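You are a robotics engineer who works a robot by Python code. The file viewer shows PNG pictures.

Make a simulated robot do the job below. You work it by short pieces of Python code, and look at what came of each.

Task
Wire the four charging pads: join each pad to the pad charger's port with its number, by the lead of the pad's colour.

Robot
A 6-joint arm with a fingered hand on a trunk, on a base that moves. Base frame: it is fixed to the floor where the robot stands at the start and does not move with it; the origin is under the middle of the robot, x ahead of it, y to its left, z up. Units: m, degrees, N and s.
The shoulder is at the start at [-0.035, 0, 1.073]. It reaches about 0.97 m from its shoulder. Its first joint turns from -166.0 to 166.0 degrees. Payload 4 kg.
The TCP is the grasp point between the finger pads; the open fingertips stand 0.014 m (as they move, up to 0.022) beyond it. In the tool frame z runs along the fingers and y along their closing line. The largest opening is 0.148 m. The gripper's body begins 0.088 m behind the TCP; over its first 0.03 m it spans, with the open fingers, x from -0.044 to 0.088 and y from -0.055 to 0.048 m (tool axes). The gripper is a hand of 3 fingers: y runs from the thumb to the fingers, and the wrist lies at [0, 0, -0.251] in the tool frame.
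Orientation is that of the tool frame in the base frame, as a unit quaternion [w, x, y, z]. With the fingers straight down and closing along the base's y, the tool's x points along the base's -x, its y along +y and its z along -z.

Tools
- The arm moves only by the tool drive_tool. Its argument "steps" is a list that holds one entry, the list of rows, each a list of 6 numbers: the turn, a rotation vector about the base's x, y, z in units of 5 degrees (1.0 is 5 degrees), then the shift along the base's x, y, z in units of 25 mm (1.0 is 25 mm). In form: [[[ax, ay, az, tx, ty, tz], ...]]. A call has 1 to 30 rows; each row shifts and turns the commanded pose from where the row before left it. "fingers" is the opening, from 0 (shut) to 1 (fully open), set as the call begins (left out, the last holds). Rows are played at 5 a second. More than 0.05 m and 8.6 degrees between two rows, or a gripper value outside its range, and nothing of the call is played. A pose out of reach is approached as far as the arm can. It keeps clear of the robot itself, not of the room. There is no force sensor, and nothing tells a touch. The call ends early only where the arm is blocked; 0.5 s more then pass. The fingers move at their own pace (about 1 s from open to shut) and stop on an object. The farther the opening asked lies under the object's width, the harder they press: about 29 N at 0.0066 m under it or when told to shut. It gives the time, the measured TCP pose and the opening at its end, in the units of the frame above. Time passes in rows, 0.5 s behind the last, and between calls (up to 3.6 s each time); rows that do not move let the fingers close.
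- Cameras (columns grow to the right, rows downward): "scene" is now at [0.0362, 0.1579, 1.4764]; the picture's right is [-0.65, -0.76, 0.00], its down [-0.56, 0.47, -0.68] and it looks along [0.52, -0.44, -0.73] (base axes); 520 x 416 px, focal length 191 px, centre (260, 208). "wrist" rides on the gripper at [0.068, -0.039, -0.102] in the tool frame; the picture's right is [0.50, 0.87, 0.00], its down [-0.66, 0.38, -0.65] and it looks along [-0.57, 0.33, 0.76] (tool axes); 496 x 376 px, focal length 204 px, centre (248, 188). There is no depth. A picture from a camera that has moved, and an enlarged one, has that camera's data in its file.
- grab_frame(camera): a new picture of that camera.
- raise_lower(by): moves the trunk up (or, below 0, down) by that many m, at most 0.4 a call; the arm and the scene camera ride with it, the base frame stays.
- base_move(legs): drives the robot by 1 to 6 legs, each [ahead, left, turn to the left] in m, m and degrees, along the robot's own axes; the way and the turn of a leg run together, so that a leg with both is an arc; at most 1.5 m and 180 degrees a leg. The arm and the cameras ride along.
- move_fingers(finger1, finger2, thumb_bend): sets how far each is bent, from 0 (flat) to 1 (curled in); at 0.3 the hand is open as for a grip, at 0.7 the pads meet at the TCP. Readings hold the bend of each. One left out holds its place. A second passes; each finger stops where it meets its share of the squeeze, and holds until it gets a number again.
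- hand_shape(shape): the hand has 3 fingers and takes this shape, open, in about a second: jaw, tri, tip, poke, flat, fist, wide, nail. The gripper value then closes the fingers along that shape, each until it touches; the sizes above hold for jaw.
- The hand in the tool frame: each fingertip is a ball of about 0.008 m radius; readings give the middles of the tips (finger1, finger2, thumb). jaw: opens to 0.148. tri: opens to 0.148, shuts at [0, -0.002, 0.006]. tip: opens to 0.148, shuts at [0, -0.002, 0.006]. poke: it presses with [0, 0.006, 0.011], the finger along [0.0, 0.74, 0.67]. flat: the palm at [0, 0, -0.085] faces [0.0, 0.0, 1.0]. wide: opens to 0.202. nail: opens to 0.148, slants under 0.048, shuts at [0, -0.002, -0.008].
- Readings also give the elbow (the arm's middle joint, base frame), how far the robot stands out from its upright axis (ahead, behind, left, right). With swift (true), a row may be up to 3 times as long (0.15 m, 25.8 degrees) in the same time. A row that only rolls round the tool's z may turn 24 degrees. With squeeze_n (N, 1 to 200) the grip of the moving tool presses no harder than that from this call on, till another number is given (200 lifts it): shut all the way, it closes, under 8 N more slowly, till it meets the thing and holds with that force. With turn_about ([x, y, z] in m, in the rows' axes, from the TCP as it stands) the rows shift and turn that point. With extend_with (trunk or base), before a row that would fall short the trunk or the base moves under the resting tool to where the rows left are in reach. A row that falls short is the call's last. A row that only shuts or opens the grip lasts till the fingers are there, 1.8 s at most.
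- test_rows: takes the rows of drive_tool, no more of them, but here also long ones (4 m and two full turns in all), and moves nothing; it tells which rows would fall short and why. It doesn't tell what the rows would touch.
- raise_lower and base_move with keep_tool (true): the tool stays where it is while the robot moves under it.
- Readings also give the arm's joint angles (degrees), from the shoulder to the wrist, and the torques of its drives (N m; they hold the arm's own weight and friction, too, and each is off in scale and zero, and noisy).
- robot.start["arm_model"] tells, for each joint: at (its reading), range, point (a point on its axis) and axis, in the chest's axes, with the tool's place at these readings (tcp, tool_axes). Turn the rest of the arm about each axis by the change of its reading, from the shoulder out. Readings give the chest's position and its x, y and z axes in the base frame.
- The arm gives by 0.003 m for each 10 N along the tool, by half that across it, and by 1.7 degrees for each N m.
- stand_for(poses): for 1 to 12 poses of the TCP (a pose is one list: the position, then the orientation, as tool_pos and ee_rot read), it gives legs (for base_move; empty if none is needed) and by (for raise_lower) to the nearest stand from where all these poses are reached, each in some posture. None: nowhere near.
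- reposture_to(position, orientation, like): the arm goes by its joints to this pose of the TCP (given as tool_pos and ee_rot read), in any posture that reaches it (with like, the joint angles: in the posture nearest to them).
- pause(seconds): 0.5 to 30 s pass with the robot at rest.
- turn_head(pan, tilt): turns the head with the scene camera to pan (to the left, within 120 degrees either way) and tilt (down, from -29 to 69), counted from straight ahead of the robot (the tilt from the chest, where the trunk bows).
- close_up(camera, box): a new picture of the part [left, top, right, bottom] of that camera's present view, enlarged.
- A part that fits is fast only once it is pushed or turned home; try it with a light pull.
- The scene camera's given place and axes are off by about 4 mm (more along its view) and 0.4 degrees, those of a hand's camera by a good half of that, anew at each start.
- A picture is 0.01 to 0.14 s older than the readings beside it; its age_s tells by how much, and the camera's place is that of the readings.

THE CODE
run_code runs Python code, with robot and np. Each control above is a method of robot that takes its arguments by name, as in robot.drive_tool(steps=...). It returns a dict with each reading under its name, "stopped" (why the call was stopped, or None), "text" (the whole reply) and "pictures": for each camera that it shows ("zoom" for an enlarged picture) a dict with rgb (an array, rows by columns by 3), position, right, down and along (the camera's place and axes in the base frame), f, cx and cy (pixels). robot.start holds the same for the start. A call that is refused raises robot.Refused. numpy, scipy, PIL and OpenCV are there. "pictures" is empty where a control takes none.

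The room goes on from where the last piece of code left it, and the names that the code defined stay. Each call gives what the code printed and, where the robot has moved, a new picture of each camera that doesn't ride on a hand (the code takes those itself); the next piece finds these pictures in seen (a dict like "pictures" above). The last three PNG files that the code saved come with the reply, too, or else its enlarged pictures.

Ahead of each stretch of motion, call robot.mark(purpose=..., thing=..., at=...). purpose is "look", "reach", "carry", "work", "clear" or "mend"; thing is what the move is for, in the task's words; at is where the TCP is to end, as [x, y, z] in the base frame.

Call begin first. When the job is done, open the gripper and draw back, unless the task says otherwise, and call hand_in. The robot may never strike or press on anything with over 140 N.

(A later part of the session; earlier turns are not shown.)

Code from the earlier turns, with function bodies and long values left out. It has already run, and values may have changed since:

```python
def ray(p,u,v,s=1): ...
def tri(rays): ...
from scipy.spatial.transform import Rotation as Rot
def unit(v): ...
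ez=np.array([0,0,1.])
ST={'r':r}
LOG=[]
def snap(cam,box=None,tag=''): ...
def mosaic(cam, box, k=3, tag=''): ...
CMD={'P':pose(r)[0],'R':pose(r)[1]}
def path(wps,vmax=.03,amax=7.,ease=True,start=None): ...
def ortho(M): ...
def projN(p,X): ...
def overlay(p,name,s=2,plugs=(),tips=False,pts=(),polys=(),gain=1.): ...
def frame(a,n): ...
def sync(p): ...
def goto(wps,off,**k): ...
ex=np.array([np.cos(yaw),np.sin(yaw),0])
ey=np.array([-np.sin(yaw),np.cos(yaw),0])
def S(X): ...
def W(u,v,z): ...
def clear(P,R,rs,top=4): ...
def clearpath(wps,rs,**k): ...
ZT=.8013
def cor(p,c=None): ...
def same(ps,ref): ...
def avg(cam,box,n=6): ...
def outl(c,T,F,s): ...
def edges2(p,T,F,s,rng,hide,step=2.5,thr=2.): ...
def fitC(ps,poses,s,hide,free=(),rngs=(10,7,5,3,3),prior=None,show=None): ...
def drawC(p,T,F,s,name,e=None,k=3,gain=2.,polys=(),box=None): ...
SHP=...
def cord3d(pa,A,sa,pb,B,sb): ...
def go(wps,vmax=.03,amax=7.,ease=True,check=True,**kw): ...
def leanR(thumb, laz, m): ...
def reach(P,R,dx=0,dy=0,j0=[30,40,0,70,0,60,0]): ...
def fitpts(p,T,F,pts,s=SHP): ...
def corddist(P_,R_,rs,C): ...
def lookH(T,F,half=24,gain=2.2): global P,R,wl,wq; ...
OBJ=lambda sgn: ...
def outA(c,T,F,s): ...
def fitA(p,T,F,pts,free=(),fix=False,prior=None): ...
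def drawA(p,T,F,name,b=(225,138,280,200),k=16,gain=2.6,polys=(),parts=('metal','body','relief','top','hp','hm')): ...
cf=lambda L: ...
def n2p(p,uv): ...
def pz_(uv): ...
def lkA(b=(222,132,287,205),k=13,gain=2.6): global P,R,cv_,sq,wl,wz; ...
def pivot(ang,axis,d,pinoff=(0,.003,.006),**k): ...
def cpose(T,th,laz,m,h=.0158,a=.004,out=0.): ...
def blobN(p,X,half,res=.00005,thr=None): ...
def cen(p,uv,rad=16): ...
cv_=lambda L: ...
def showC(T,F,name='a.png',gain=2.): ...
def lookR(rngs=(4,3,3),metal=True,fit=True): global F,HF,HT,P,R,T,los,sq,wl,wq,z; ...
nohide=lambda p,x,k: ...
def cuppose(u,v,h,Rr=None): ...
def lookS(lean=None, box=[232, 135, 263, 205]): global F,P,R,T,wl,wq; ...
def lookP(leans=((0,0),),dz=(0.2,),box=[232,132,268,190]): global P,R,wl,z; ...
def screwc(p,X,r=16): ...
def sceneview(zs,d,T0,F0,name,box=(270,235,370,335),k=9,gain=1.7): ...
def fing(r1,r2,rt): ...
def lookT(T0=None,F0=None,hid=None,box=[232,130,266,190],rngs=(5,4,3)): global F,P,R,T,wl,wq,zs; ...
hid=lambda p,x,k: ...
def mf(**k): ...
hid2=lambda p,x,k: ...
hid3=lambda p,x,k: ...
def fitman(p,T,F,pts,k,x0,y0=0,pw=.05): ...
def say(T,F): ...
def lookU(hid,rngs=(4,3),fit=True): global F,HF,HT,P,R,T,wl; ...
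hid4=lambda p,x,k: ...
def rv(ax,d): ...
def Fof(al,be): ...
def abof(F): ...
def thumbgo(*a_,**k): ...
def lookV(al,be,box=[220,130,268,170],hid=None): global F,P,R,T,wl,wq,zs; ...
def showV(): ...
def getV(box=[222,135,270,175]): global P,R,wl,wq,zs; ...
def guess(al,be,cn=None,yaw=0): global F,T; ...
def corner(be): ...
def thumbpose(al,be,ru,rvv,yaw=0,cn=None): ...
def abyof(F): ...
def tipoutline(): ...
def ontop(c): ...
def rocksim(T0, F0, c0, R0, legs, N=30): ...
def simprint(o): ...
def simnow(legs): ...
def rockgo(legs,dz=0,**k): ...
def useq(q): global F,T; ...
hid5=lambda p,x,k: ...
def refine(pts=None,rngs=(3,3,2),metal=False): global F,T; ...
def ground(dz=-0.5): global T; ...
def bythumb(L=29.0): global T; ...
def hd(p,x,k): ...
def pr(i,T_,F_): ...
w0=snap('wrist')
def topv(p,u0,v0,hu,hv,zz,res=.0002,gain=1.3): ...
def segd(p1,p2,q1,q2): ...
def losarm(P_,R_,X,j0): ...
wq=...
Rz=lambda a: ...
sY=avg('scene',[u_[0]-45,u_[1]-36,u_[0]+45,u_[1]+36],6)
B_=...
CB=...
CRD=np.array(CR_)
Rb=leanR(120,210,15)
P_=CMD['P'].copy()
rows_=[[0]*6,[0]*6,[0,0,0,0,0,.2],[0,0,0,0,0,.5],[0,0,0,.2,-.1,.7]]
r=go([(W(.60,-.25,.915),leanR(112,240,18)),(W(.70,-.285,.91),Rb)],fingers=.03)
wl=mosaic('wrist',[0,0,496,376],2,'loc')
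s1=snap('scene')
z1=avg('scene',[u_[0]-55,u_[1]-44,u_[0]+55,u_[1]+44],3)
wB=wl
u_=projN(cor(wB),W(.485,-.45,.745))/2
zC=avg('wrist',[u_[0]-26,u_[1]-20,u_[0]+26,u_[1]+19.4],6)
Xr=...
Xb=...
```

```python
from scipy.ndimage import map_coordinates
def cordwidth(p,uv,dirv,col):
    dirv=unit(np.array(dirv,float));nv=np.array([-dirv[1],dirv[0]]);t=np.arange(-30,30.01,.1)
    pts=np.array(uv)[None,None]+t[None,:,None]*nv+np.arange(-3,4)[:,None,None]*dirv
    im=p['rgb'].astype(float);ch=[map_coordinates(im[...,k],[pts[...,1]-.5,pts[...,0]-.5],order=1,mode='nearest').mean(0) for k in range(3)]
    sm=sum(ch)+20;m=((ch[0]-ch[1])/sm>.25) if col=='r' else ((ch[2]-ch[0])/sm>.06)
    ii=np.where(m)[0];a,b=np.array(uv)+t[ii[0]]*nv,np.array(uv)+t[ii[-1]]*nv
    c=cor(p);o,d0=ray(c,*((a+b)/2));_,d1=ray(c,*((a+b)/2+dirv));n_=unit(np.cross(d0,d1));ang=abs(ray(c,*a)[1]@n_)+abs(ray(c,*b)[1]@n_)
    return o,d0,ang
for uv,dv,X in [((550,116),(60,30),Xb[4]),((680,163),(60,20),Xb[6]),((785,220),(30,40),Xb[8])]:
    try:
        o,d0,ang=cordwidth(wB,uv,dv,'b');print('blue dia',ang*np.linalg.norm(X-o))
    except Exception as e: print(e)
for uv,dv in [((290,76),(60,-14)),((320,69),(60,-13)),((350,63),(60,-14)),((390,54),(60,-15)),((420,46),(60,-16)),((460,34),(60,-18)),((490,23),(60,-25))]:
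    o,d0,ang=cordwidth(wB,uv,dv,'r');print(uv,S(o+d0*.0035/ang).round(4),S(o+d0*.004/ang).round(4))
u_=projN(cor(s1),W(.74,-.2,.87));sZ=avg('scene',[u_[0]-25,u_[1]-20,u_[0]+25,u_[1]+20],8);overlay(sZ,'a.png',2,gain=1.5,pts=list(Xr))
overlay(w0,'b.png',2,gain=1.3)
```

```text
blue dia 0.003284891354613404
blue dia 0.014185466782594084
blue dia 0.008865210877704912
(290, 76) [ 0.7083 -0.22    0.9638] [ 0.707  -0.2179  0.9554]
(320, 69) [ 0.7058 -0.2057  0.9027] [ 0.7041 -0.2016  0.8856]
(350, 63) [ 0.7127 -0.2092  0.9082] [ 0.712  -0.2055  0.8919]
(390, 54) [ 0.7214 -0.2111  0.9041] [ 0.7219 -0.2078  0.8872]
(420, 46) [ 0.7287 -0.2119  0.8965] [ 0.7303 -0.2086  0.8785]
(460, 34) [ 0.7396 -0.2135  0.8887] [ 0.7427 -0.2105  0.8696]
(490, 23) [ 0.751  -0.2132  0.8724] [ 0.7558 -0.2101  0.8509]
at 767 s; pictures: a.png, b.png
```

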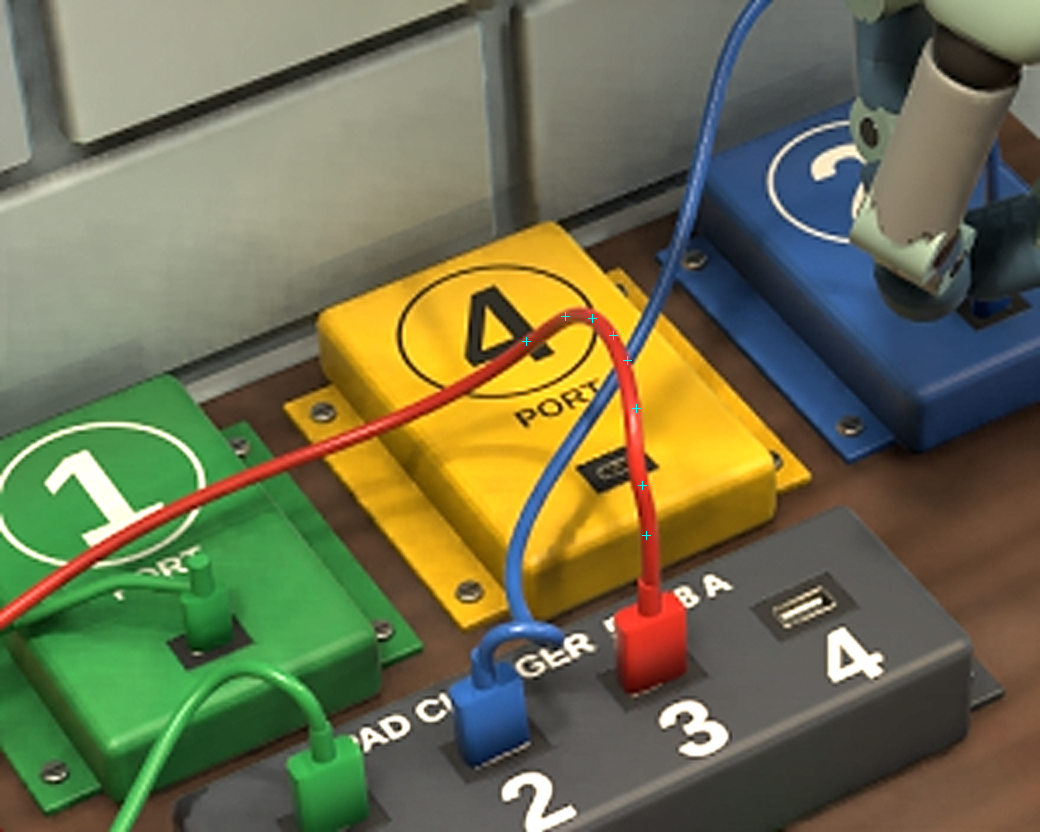

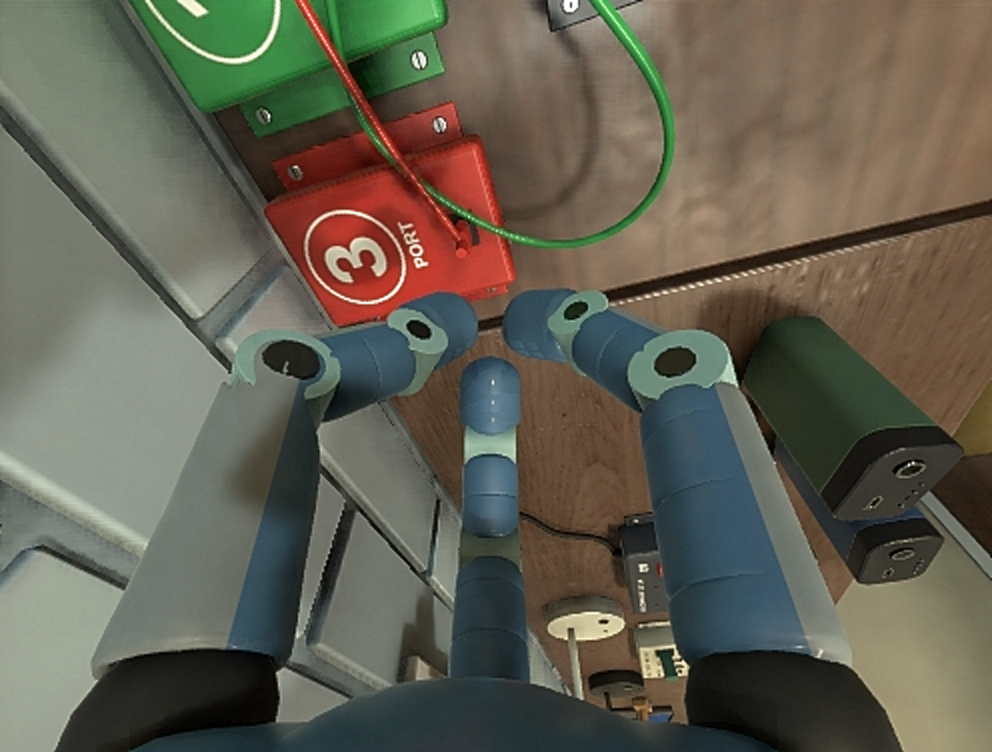

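```python
CRD=np.array([W(.6834,-.1992,.866)]+list(Xr[1:])+[W(.775,-.19,.853),W(.785,-.15,.846),W(.783,-.10,.846),W(.77,-.05,.846),W(.757,-.02,.84)])
Rb=leanR(120,235,15)
wps=[(W(.712,-.286,.868),Rb),(W(.733,-.270,.8475),Rb),(W(.756,-.233,.8465),Rb),(W(.778,-.192,.8465),Rb)]
print(clearpath(wps,[.008]*3,vmax=.012))
for X,_ in wps: print(S(X).round(3),corddist(X,Rb,[.008]*3,CB),corddist(X,Rb,[.008]*3,CRD),clear(X,Rb,[.008]*3,3))
off=sync(wB);print(off[0]*1000)
robot.mark(purpose='work',thing='blue and red cords (push them off the yellow pad\'s port)',at=wps[-1][0].round(4).tolist())
r=goto(wps[:3],off,vmax=.014)
wl=snap('wrist');overlay(wl,'a.png',2,gain=1.3)
s1=snap('scene');u_=projN(cor(s1),W(.74,-.22,.87));sZ=avg('scene',[u_[0]-35,u_[1]-28,u_[0]+35,u_[1]+28],4);overlay(sZ,'b.png',2,gain=1.5)
```

```text
[(np.float64(9.1), 'tip1', 'ypad', 9), (np.float64(9.1), 'tip1', 'ypad', 10), (np.float64(9.1), 'tip1', 'ypad', 11)]
[ 0.712 -0.286  0.868] [(np.float64(28.8), 'mj0'), (np.float64(31.9), 'l0')] [(np.float64(40.7), 'mj2'), (np.float64(46.5), 'l2')] [(np.float64(23.4), 'tip2', 'charger'), (np.float64(28.1), 'tip1', 'charger'), (np.float64(28.9), 'tip0', 'charger')]
[ 0.733 -0.27   0.848] [(np.float64(-1.9), 'mj0'), (np.float64(3.4), 'l0')] [(np.float64(21.9), 'mj2'), (np.float64(30.9), 'pl2')] [(np.float64(13.5), 'tip0', 'ypad'), (np.float64(14.4), 'cap2', 'charger'), (np.float64(15.4), 'tip1', 'ypad')]
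[ 0.756 -0.233  0.846] [(np.float64(-7.5), 'dj2'), (np.float64(-4.9), 'cap2')] [(np.float64(-4.5), 'mj2'), (np.float64(0.3), 'pl2')] [(np.float64(9.1), 'tip1', 'ypad'), (np.float64(12.0), 'tip2', 'ypad'), (np.float64(12.3), 'tip0', 'ypad')]
[ 0.778 -0.192  0.846] [(np.float64(-2.2), 'l1'), (np.float64(-1.9), 'mj1')] [(np.float64(-2.8), 'cap2'), (np.float64(-1.1), 'dj1')] [(np.float64(9.1), 'tip1', 'ypad'), (np.float64(13.6), 'cap1', 'ypad'), (np.float64(13.9), 'tip0', 'ypad')]
[-1.8072  2.0332  0.6926]
rows 9 t 769.4 pos [ 0.7195 -0.3316  0.8467] err mm [ 3.1 -2.  -0.5] deg [-0.3   0.26 -0.45] j [27.7, 49.3, 0.0, 63.5, 22.7, 56.4, 28.5] tq [2.43, -23.97, 0.15, -6.95, 0.44, -0.26, -0.03] bend [0.69, 0.69, 0.68] tips [[0.0088, 0.0054, 0.0068], [-0.0096, 0.0054, 0.0052], [-0.0004, -0.0112, 0.0062]]
at 769 s; pictures: scene, a.png, b.png
```

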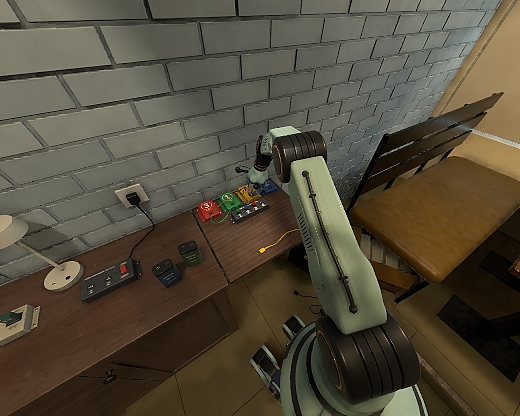

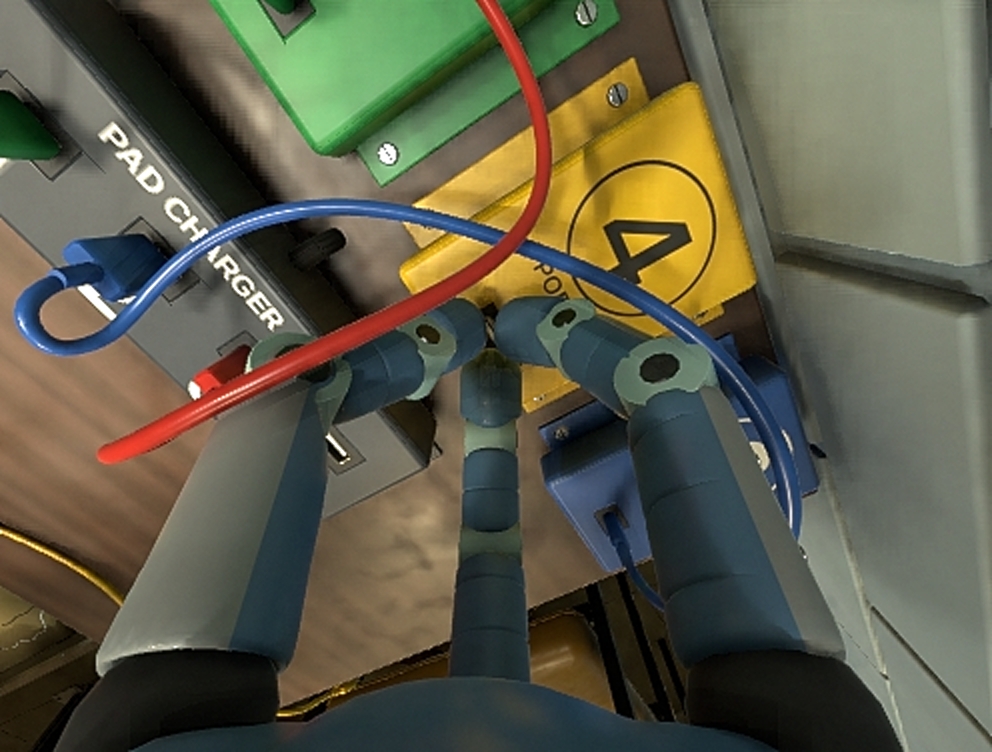

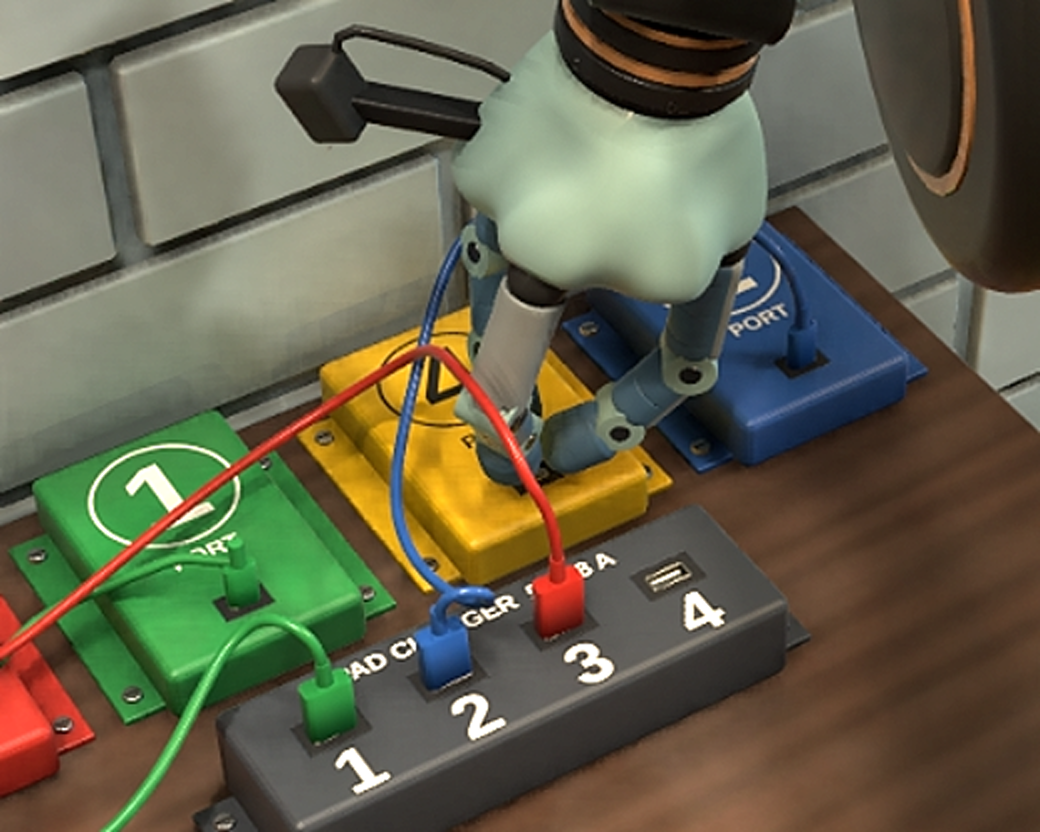

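```python
wP1=wl;sP1=sZ
off=sync(wl)
r=goto([(W(.775,-.190,.8465),Rb)],off,vmax=.012)
wl=snap('wrist');overlay(wl,'a.png',2,gain=1.3)
s1=snap('scene');u_=projN(cor(s1),W(.74,-.2,.87));sZ=avg('scene',[u_[0]-40,u_[1]-32,u_[0]+40,u_[1]+32],4);overlay(sZ,'b.png',2,gain=1.5)
```

```text
rows 5 t 770.8 pos [ 0.7418 -0.2929  0.8446] err mm [ 1.2 -2.7 -2. ] deg [-0.19 -0.15 -0.36] j [23.8, 50.0, 0.0, 62.0, 22.3, 55.8, 32.2] tq [0.74, -24.09, 0.07, -7.72, 0.64, -0.12, -0.01] bend [0.69, 0.69, 0.69] tips [[0.0088, 0.0054, 0.0068], [-0.0096, 0.0054, 0.0052], [-0.0008, -0.0096, 0.0069]]
at 771 s; pictures: scene, a.png, b.png
```

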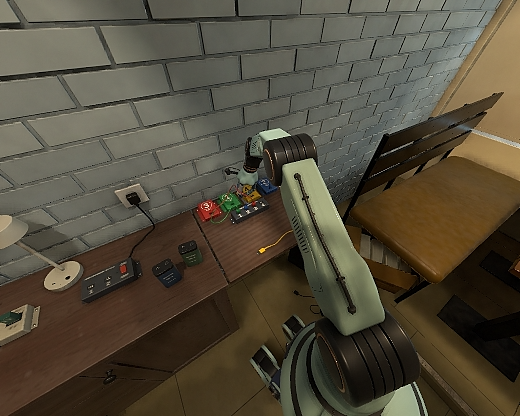

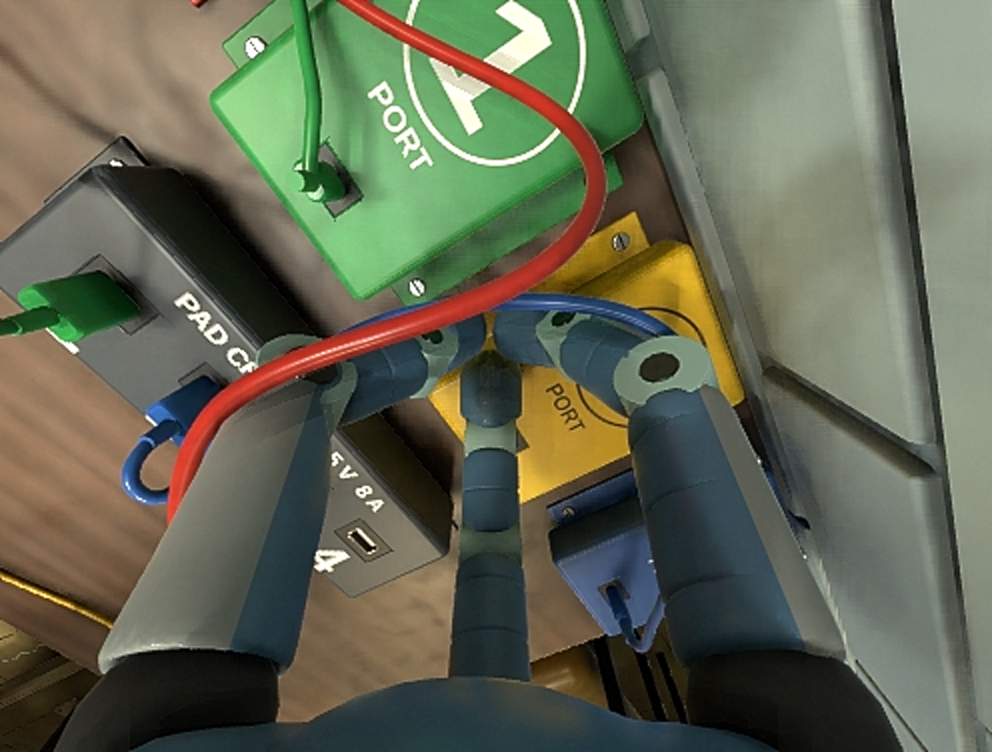

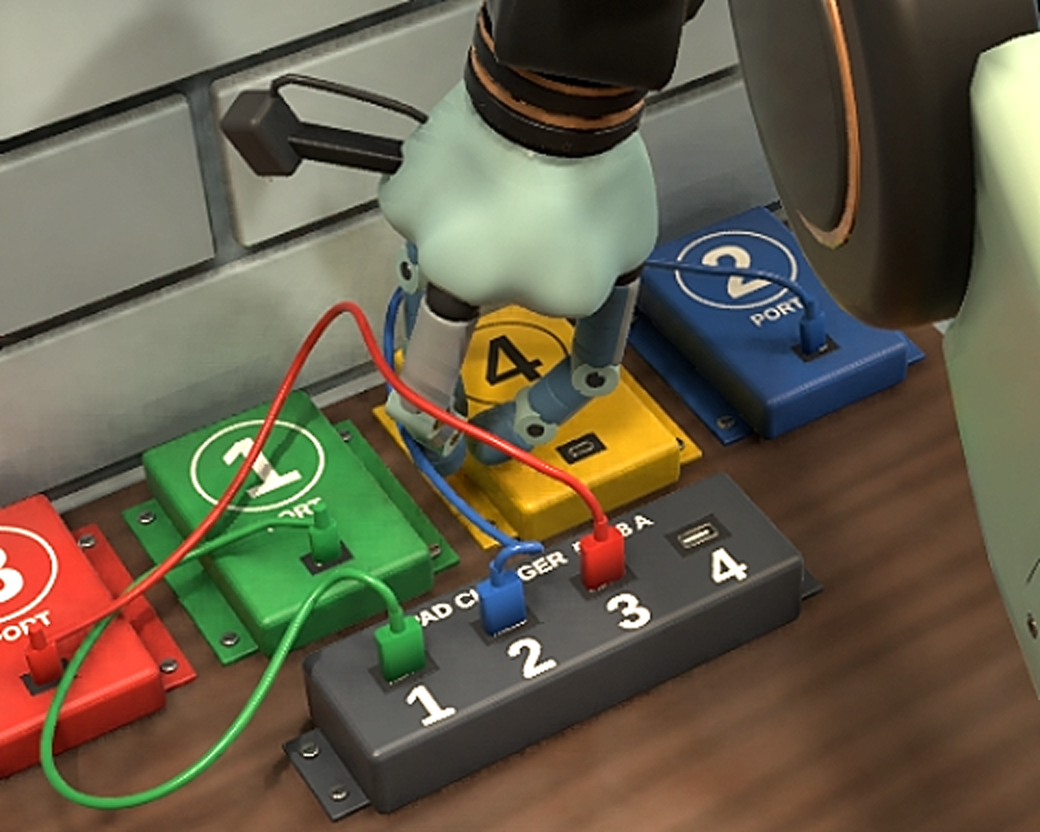

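```python
robot.mark(purpose='clear',thing='blue and red cords',at=W(.715,-.29,.885).round(4).tolist())
r=goto([(W(.756,-.233,.85),Rb),(W(.735,-.268,.86),Rb),(W(.715,-.29,.885),Rb)],off,vmax=.02)
wB=mosaic('wrist',[0,0,496,376],2,'loc');overlay(wB,'a.png',1,gain=1.3)
s1=snap('scene');u_=projN(cor(s1),W(.74,-.2,.87));sY=avg('scene',[u_[0]-42,u_[1]-33.6,u_[0]+42,u_[1]+33.6],4);overlay(sY,'b.png',2,gain=1.5)
```

```text
rows 7 t 772.5 pos [ 0.6699 -0.3839  0.8845] err mm [ 2.1 -2.6 -0.6] deg [-0.31 -0.18 -0.26] j [34.4, 44.3, 0.0, 68.2, 24.1, 59.2, 21.3] tq [2.51, -22.17, 0.14, -7.11, 0.19, -0.02, 0.02] bend [0.69, 0.69, 0.68] tips [[0.0088, 0.0054, 0.0068], [-0.0096, 0.0054, 0.0052], [0.0003, -0.0101, 0.0053]]
at 772 s; pictures: scene, a.png, b.png
```

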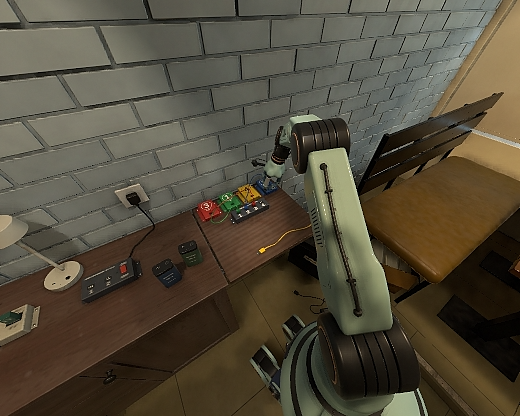

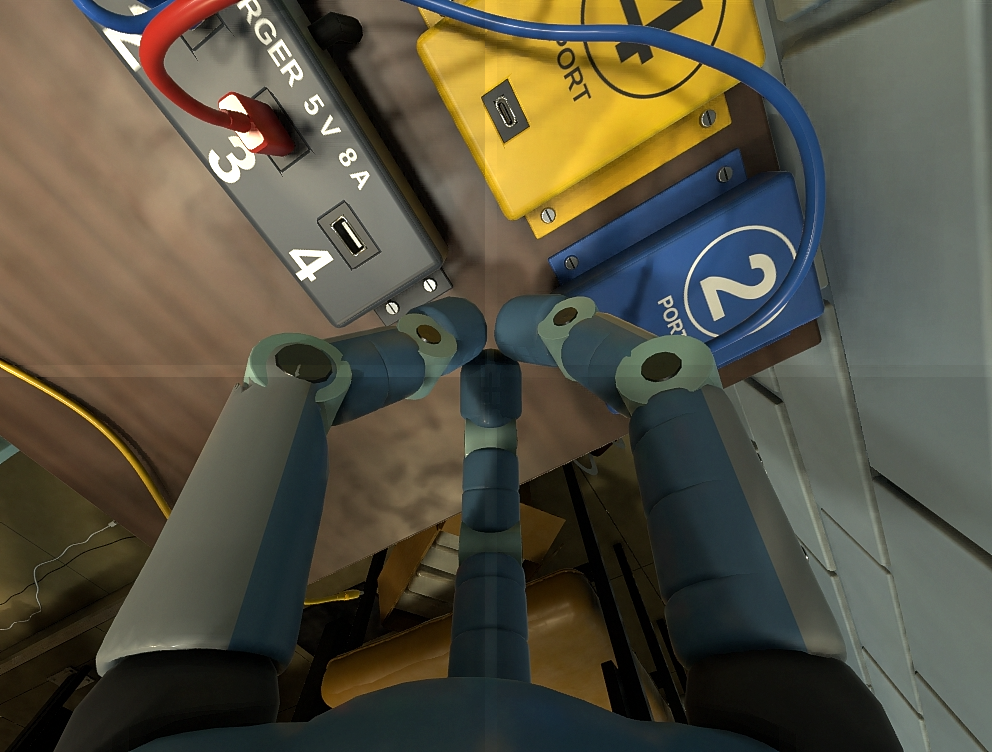

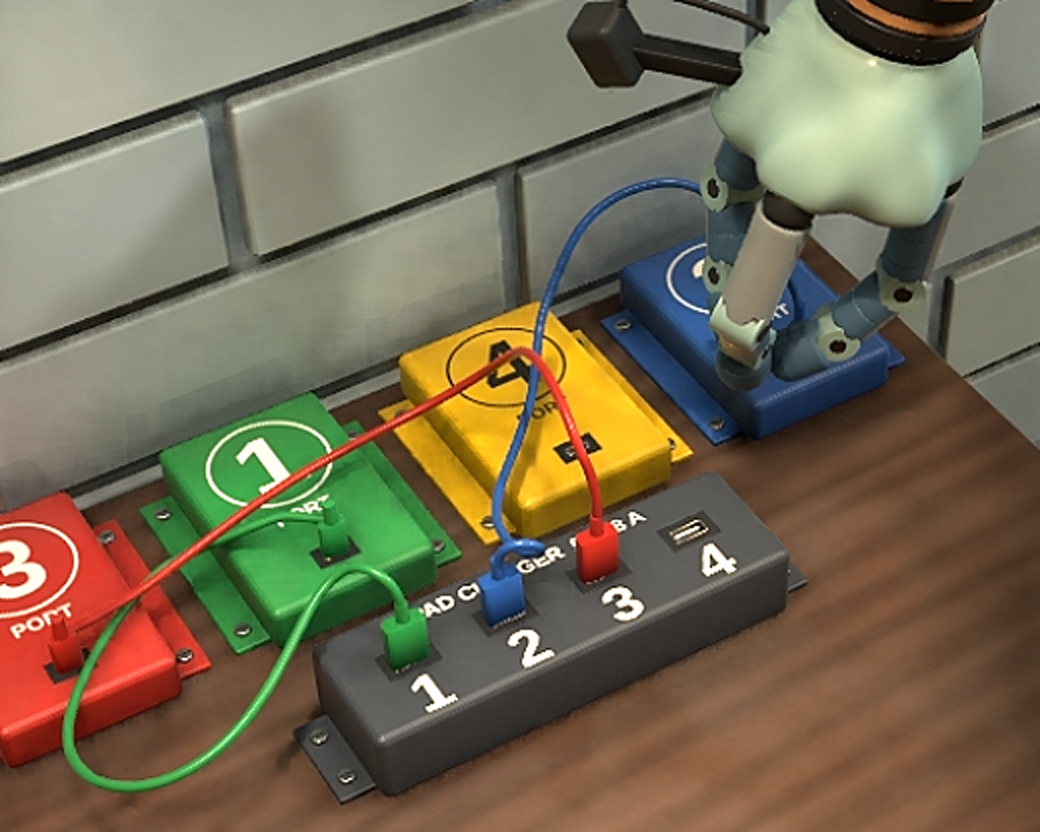

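```python
Bs=[(543,549),(505,540),(498,505),(508,465),(524,425),(533,380),(539,330),(552,280),(575,235),(610,198),(650,184),(695,186)]
Xb=cord3d(wB,[(420,2),(470,17),(530,31),(590,32),(650,35),(710,55),(770,88),(805,140),(815,200),(803,260)],1,sY,Bs,2)
Rs_=[(598,520),(595,480),(580,440),(560,395),(540,362),(520,350),(490,368),(440,398),(380,430),(300,474),(220,528),(150,583),(75,628)]
Xr=cord3d(wB,[(215,117),(180,95),(155,60),(162,30),(195,8)],1,sY,Rs_,2)
u_=projN(cor(wB),W(.48,-.46,.765))/2
zC2=avg('wrist',[u_[0]-26,u_[1]-20,u_[0]+26,u_[1]+19.4],6);same([zC2],wB);overlay(zC2,'a.png',2,gain=2.2)
u_=projN(cor(wB),W(.7562,-.2332,.8242))/2
zP=avg('wrist',[u_[0]-26,u_[1]-20,u_[0]+26,u_[1]+19.4],6);same([zP],wB);overlay(zP,'b.png',2,gain=1.6)
```

```text
(420, 2) [ 0.7452 -0.2058  0.865 ] 0.01 107
(470, 17) [ 0.7574 -0.2091  0.8431] 0.0 95
(530, 31) [ 0.7774 -0.2162  0.8159] 0.01 86
(590, 32) [ 0.7606 -0.2409  0.9288] 0.0 205
(650, 35) [ 0.7951 -0.2416  0.8631] 0.02 159
(710, 55) [ 0.8191 -0.2548  0.8411] 0.0 160
(770, 88) [ 0.8875 -0.2866  0.7515] 0.0 138
(805, 140) [ 0.8045 -0.2787  0.8976] 0.04 224
(815, 200) [ 0.8016 -0.2915  0.9009] 0.11 244
(803, 260) [ 0.798  -0.3054  0.898 ] 0.03 264
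(215, 117) [ 0.6841 -0.2002  0.8713] 0.01 11
(180, 95) [ 0.6876 -0.1998  0.8885] 0.02 36
(155, 60) [ 0.6926 -0.198   0.899 ] 0.05 53
(162, 30) [ 0.7    -0.1984  0.9048] 0.08 66
(195, 8) [ 0.708  -0.1998  0.9061] 0.1 76
at 772 s; pictures: a.png, b.png
```

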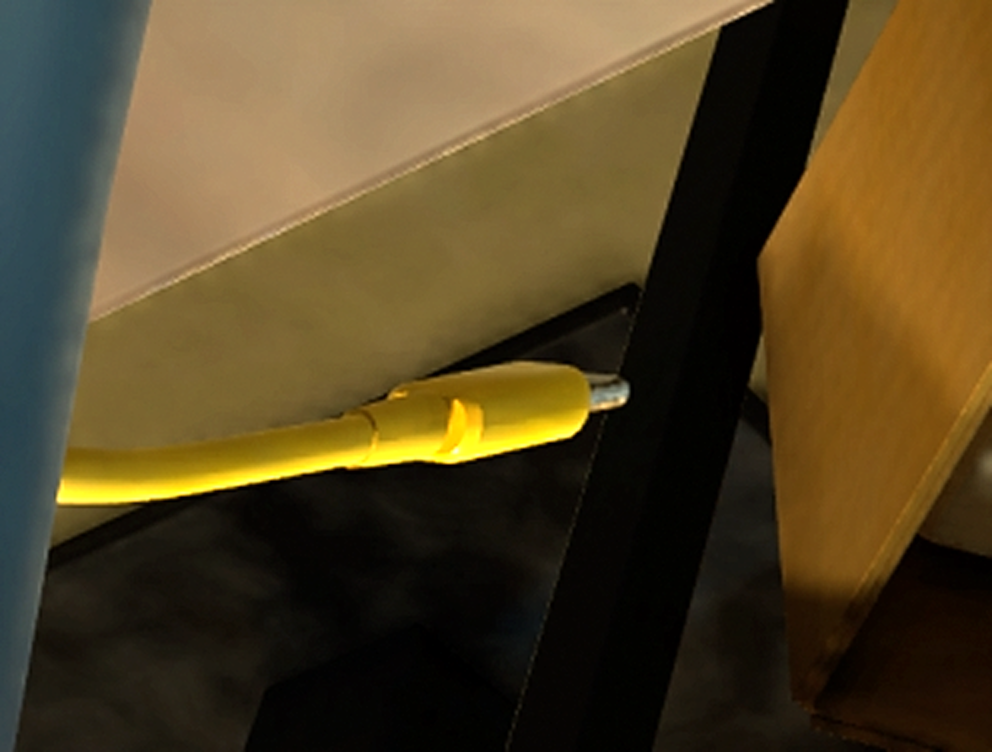

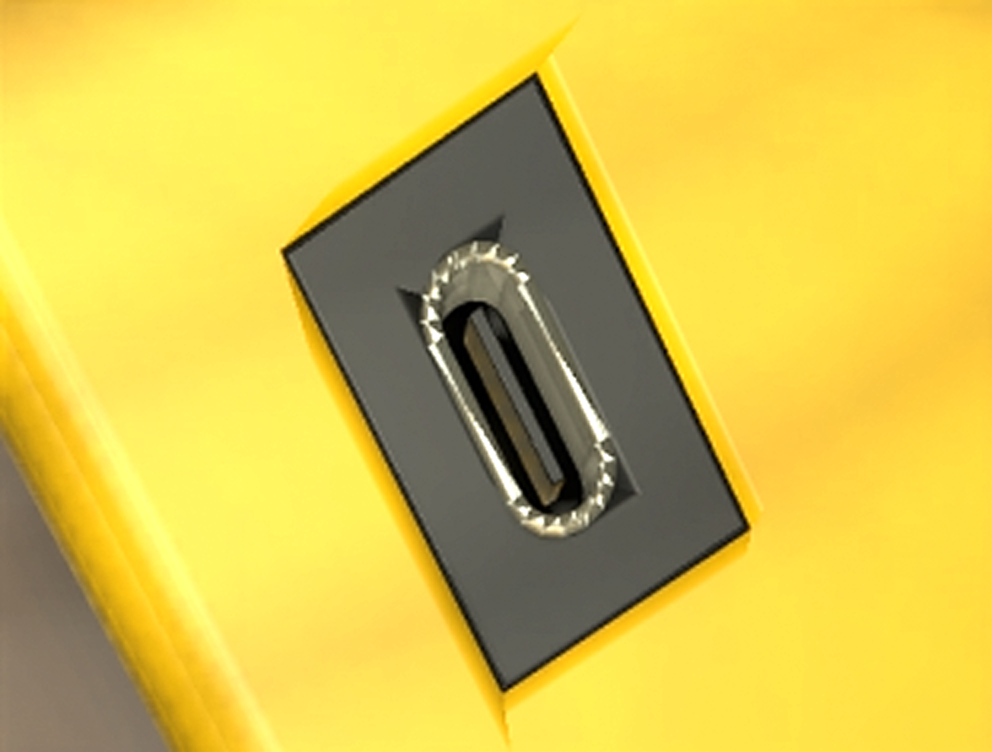

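```python
CB=np.array([W(*x) for x in [(.683,-.159,.866),(0.681,-0.160,0.872),(0.677,-0.169,0.873),(0.69,-0.173,0.863),(0.708,-0.179,0.857),(0.727,-0.191,0.857),(0.747,-0.206,0.86),(0.772,-0.224,0.864),(0.79,-0.241,0.872),(0.80,-0.26,0.886),(0.8045,-0.2787,0.8976),(0.8016,-0.2915,0.9009),(0.798,-0.3054,0.898),(0.785,-0.325,0.89),(0.768,-0.338,0.872),(0.757,-0.341,0.845)]])
CRD=np.array([W(*x) for x in [(.6834,-.1992,.866),(0.6876,-0.1998,0.8885),(0.6926,-0.198,0.899),(0.70,-0.1984,0.9048),(0.708,-0.1998,0.9061),(.73,-.202,.903),(.75,-.203,.893),(.77,-.195,.877),(.785,-.17,.862),(.785,-.10,.85),(.77,-.05,.846),(.757,-.02,.84)]])
for u in (.474,.48,.486):
    pts=[]
    for p,uv in ((zC2,(628,390)),(zC2,(368,441))):
        o,d=ray(cor(p),*uv,2);pts.append(o+d*((W(u,0,0)-o)@ex)/(d@ex))
    print(u,S(pts[0]).round(4),np.linalg.norm(pts[0]-pts[1]).round(4),np.degrees(np.arcsin(unit(pts[1]-pts[0])[2])).round(1))
    if u==.48: T=pts[0];a_=unit(pts[0]-pts[1])
F=frame(a_,ez);T0y,F0y=T.copy(),F.copy()
def g1pose(T,F,rel,h=.0185,roll=0.,b=.001):
    # finger 1 on the flat face F[:,1]; rel: hand pitched from the plug's axis so that the wrist stands toward that face; h: where the other two meet the plug
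    a,n=F[:,2],F[:,1];t=np.radians(rel);zc=a*np.cos(t)-n*np.sin(t);e=n*np.cos(t)+a*np.sin(t)
    e=Rot.from_rotvec(-zc*np.radians(roll)).as_matrix()@e
    f1=np.array([.866,.5,0]);R_=ortho(np.c_[e,np.cross(zc,e),zc]@np.c_[f1,np.cross([0,0,1],f1),[0,0,1]].T)
    pair=T-a*h-n*.0065
    return pair+e*(.0055+0*b)-zc*.0055,R_
for rel in (25,30,35):
    P_,R_=g1pose(T,F,rel);print(rel,S(P_).round(4),'lean',np.degrees(np.arccos(-R_[2,2])).round(),'th',np.degrees(np.arctan2(-(R_[:,1]@ey),-(R_[:,1]@ex))).round(),clear(P_,R_,[.02]*3,3),reach(P_,R_,j0=[40,40,0,90,0,60,90]))
P_,R_=g1pose(T,F,30);Ph=P_-R_[:,2]*.022+ez*.012
wps=[(W(.66,-.33,.905),leanR(95,235,6)),(W(.55,-.43,.87),leanR(50,90,12)),(Ph,R_)]
print(clearpath(wps,[.02]*3));print(robot.test_rows(steps=[path(wps)[0].tolist()])['text'])
```

```text
0.474 [ 0.474  -0.4803  0.7507] 0.0343 39.1
0.48 [ 0.48   -0.475   0.7564] 0.0335 39.1
0.486 [ 0.486  -0.4698  0.7621] 0.0327 39.1
25 [ 0.48   -0.4591  0.7704] lean 26.0 th 27.0 [(np.float64(0.8), 'mj1', 'shelf'), (np.float64(0.8), 'mj2', 'shelf'), (np.float64(11.4), 'pl1', 'shelf')] ([44.0, 40.0, 0.0, 110.0, -60.0, 16.0, 172.0], np.float64(0.007))
30 [ 0.48   -0.4597  0.7702] lean 21.0 th 28.0 [(np.float64(4.3), 'mj1', 'shelf'), (np.float64(4.3), 'mj2', 'shelf'), (np.float64(14.7), 'l1', 'shelf')] ([46.0, 40.0, 0.0, 108.0, -38.0, 16.0, 148.0], np.float64(0.0))
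35 [ 0.48   -0.4603  0.7698] lean 16.0 th 29.0 [(np.float64(8.3), 'mj1', 'shelf'), (np.float64(8.3), 'mj2', 'shelf'), (np.float64(17.2), 'l1', 'shelf')] ([48.0, 41.0, 0.0, 105.0, -16.0, 18.0, 125.0], np.float64(0.0))
[(np.float64(15.4), 'dj1', 'shelf', 14), (np.float64(18.1), 'dj2', 'shelf', 13), (np.float64(29.8), 'cap2', 'shelf', 12)]
every row is in reach
fingertips at the last pose, as now bent (base frame): [[0.415, -0.526, 0.8], [0.408, -0.51, 0.794], [0.426, -0.513, 0.794]]
at 772 s; pictures: scene
```

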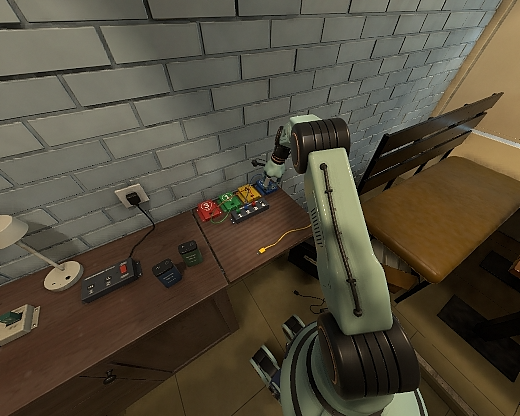

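```python
P_,R_=g1pose(T,F,34,h=.02);Ph=P_-R_[:,2]*.020+ez*.010-ey*.006
wps=[(W(.66,-.33,.905),leanR(95,235,6)),(W(.55,-.435,.87),leanR(50,90,9)),(Ph,R_)]
print(clearpath(wps,[.02]*3))
robot.mark(purpose='reach',thing='yellow lead (USB-C plug)',at=P_.round(4).tolist())
r=go(wps,fingers=.16)
cv_=lookH(T,F,half=24,gain=1.8);overlay(wl,'b.png',1,gain=1.3,polys=[[W(.438,-.405,ZT),W(.6,-.405,ZT)]])
s1=snap('scene');u_=projN(cor(s1),W(.48,-.44,.79));sZ=avg('scene',[u_[0]-25,u_[1]-20,u_[0]+25,u_[1]+20],4);overlay(sZ,'c.png',2,gain=1.5)
```

```text
[(np.float64(22.6), 'l1', 'shelf', 14), (np.float64(23.9), 'dj2', 'shelf', 13), (np.float64(33.4), 'cap2', 'shelf', 12)]
rows 14 t 775.7 pos [ 0.415  -0.522   0.7982] err mm [ 0.5 -2.9 -1.8] deg [ 0.13  0.13 -0.36] j [48.0, 37.2, 0.0, 105.3, -16.4, 21.1, 125.8] tq [3.24, -18.51, 0.24, -5.15, -0.03, -0.19, -0.01] bend [0.64, 0.64, 0.63] tips [[0.0163, 0.0101, 0.0063], [-0.0176, 0.0106, 0.0065], [-0.0007, -0.0205, 0.0073]]
box [203, 137, 266, 185] k 15
at 776 s; pictures: scene, a.png, b.png, c.png
```

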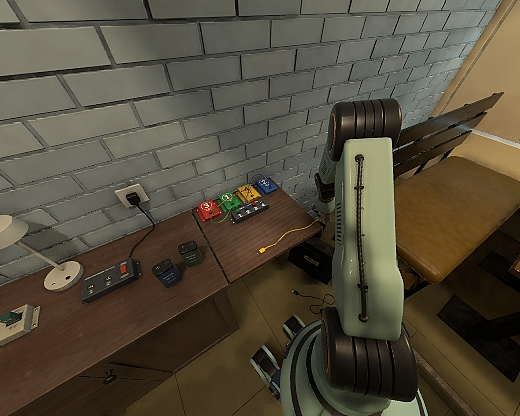

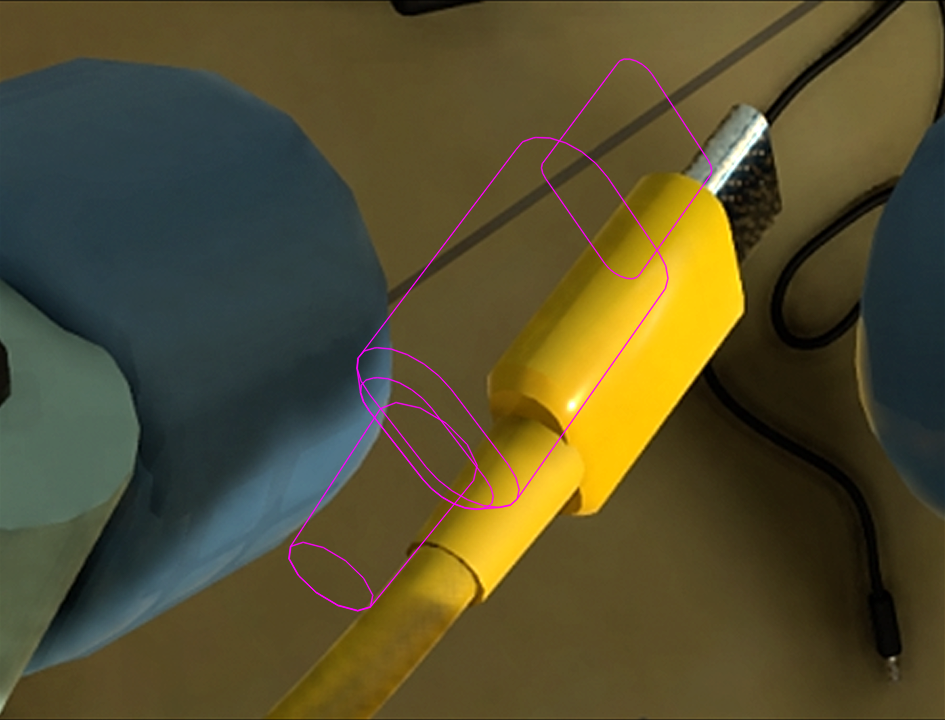

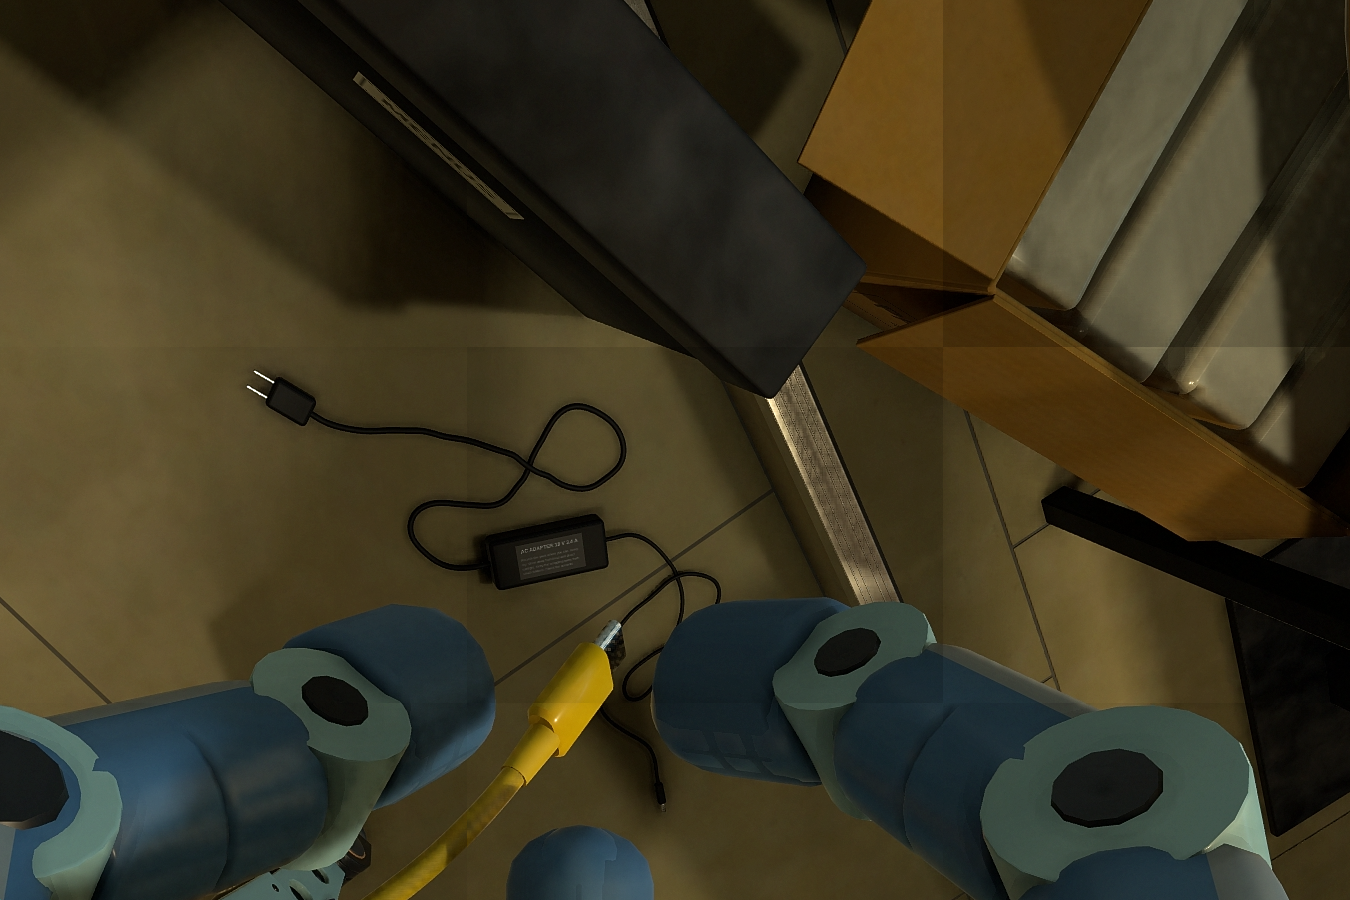

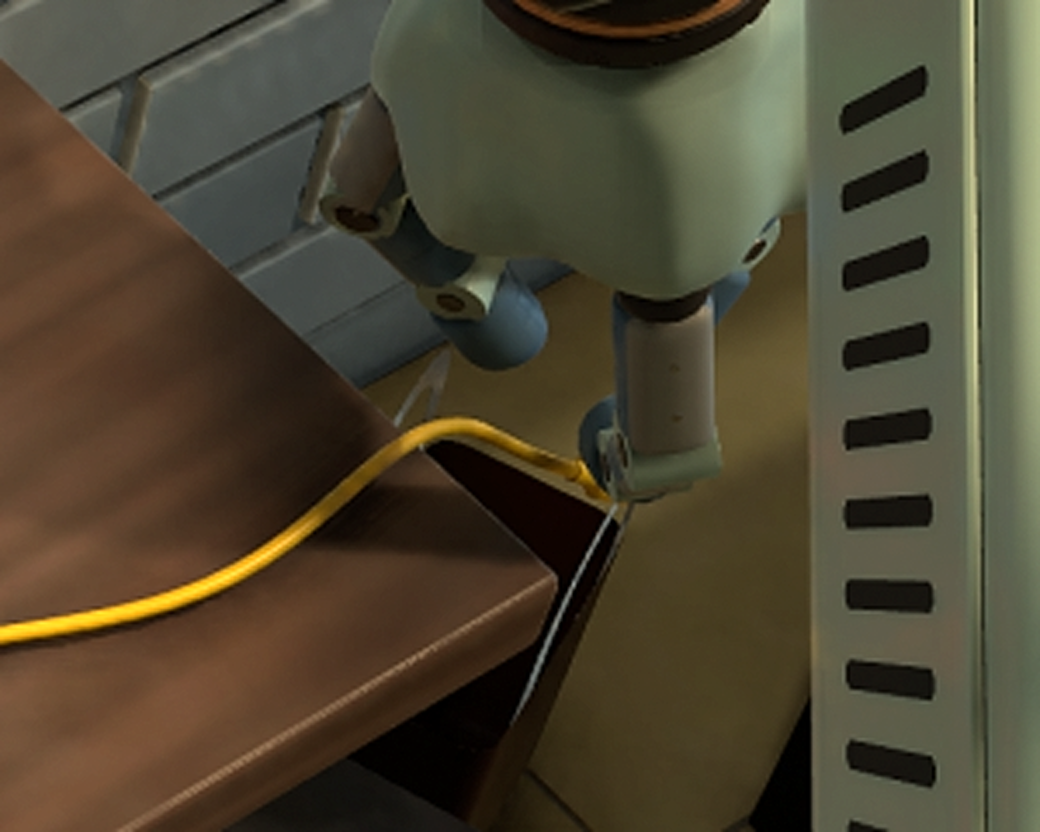

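```python
pts={'metal':cv_([(690,166),(712,136),(732,108),(748,104),(765,118),(773,160),(781,210),(765,233),(745,258)]),
     'body':cv_([(492,372),(540,307),(590,243),(638,183),(660,173),(690,178),(742,290),(745,310),(700,370),(650,433),(592,508),(578,516),(489,400)]),
     'relief':cv_([(408,553),(440,512),(470,470),(483,602),(520,560),(560,510)])}
H=outl(cor(wq),T,F,SHP);print(H.keys())
ks=list(H.keys())
```

```text
dict_keys(['metal', 'body', 'relief', 'top', 'rear2', 'rear1'])
at 776 s; pictures: none, as the robot has not moved
```

```python
T,F=fitpts(wq,T,F,pts)
nohide=lambda p,x,k:np.zeros(len(x),bool)
try:
    (po,),_=fitC([wq],[(T,F)],SHP,nohide,rngs=(4,3,3));T,F=po
except Exception as e: print('ERR',e)
drawC(wq,T,F,SHP,'a.png',edges2(wq,T,F,SHP,3,nohide))
print(S(T).round(4),'a',S(F[:,2]).round(3),'n',S(F[:,1]).round(3),'w',S(F[:,0]).round(3))
drawC(zC2,T,F,SHP,'b.png')
for uv,X in (((628,390),T),((368,441),T-F[:,2]*.0327)):
    o,d=ray(cor(zC2),*uv,2);Y,e=tri([(o,d),(cor(wq)['position'],unit(X-cor(wq)['position']))]);print(S(Y).round(4),S(X).round(4),np.round(e,4))
o,d=ray(cor(sZ),577,470,2);X=T-F[:,2]*.0327;Y,e=tri([(o,d),(cor(wq)['position'],unit(X-cor(wq)['position']))]);print('scene',S(Y).round(4),np.round(e,4))
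```

```text
rms 1.21
med res 0.39 n 365 {}
[ 0.471  -0.4783  0.7485] a [-0.037 -0.774 -0.632] n [-0.424 -0.561  0.711] w [ 0.905 -0.295  0.307]
[ 0.474  -0.4787  0.7522] [ 0.471  -0.4783  0.7485] [0.0013 0.0013]
[ 0.4741 -0.4535  0.7725] [ 0.4722 -0.453   0.7692] [0.0001 0.0001]
scene [ 0.4716 -0.454   0.77  ] [0.0014 0.0014]
at 776 s; pictures: a.png, b.png
```

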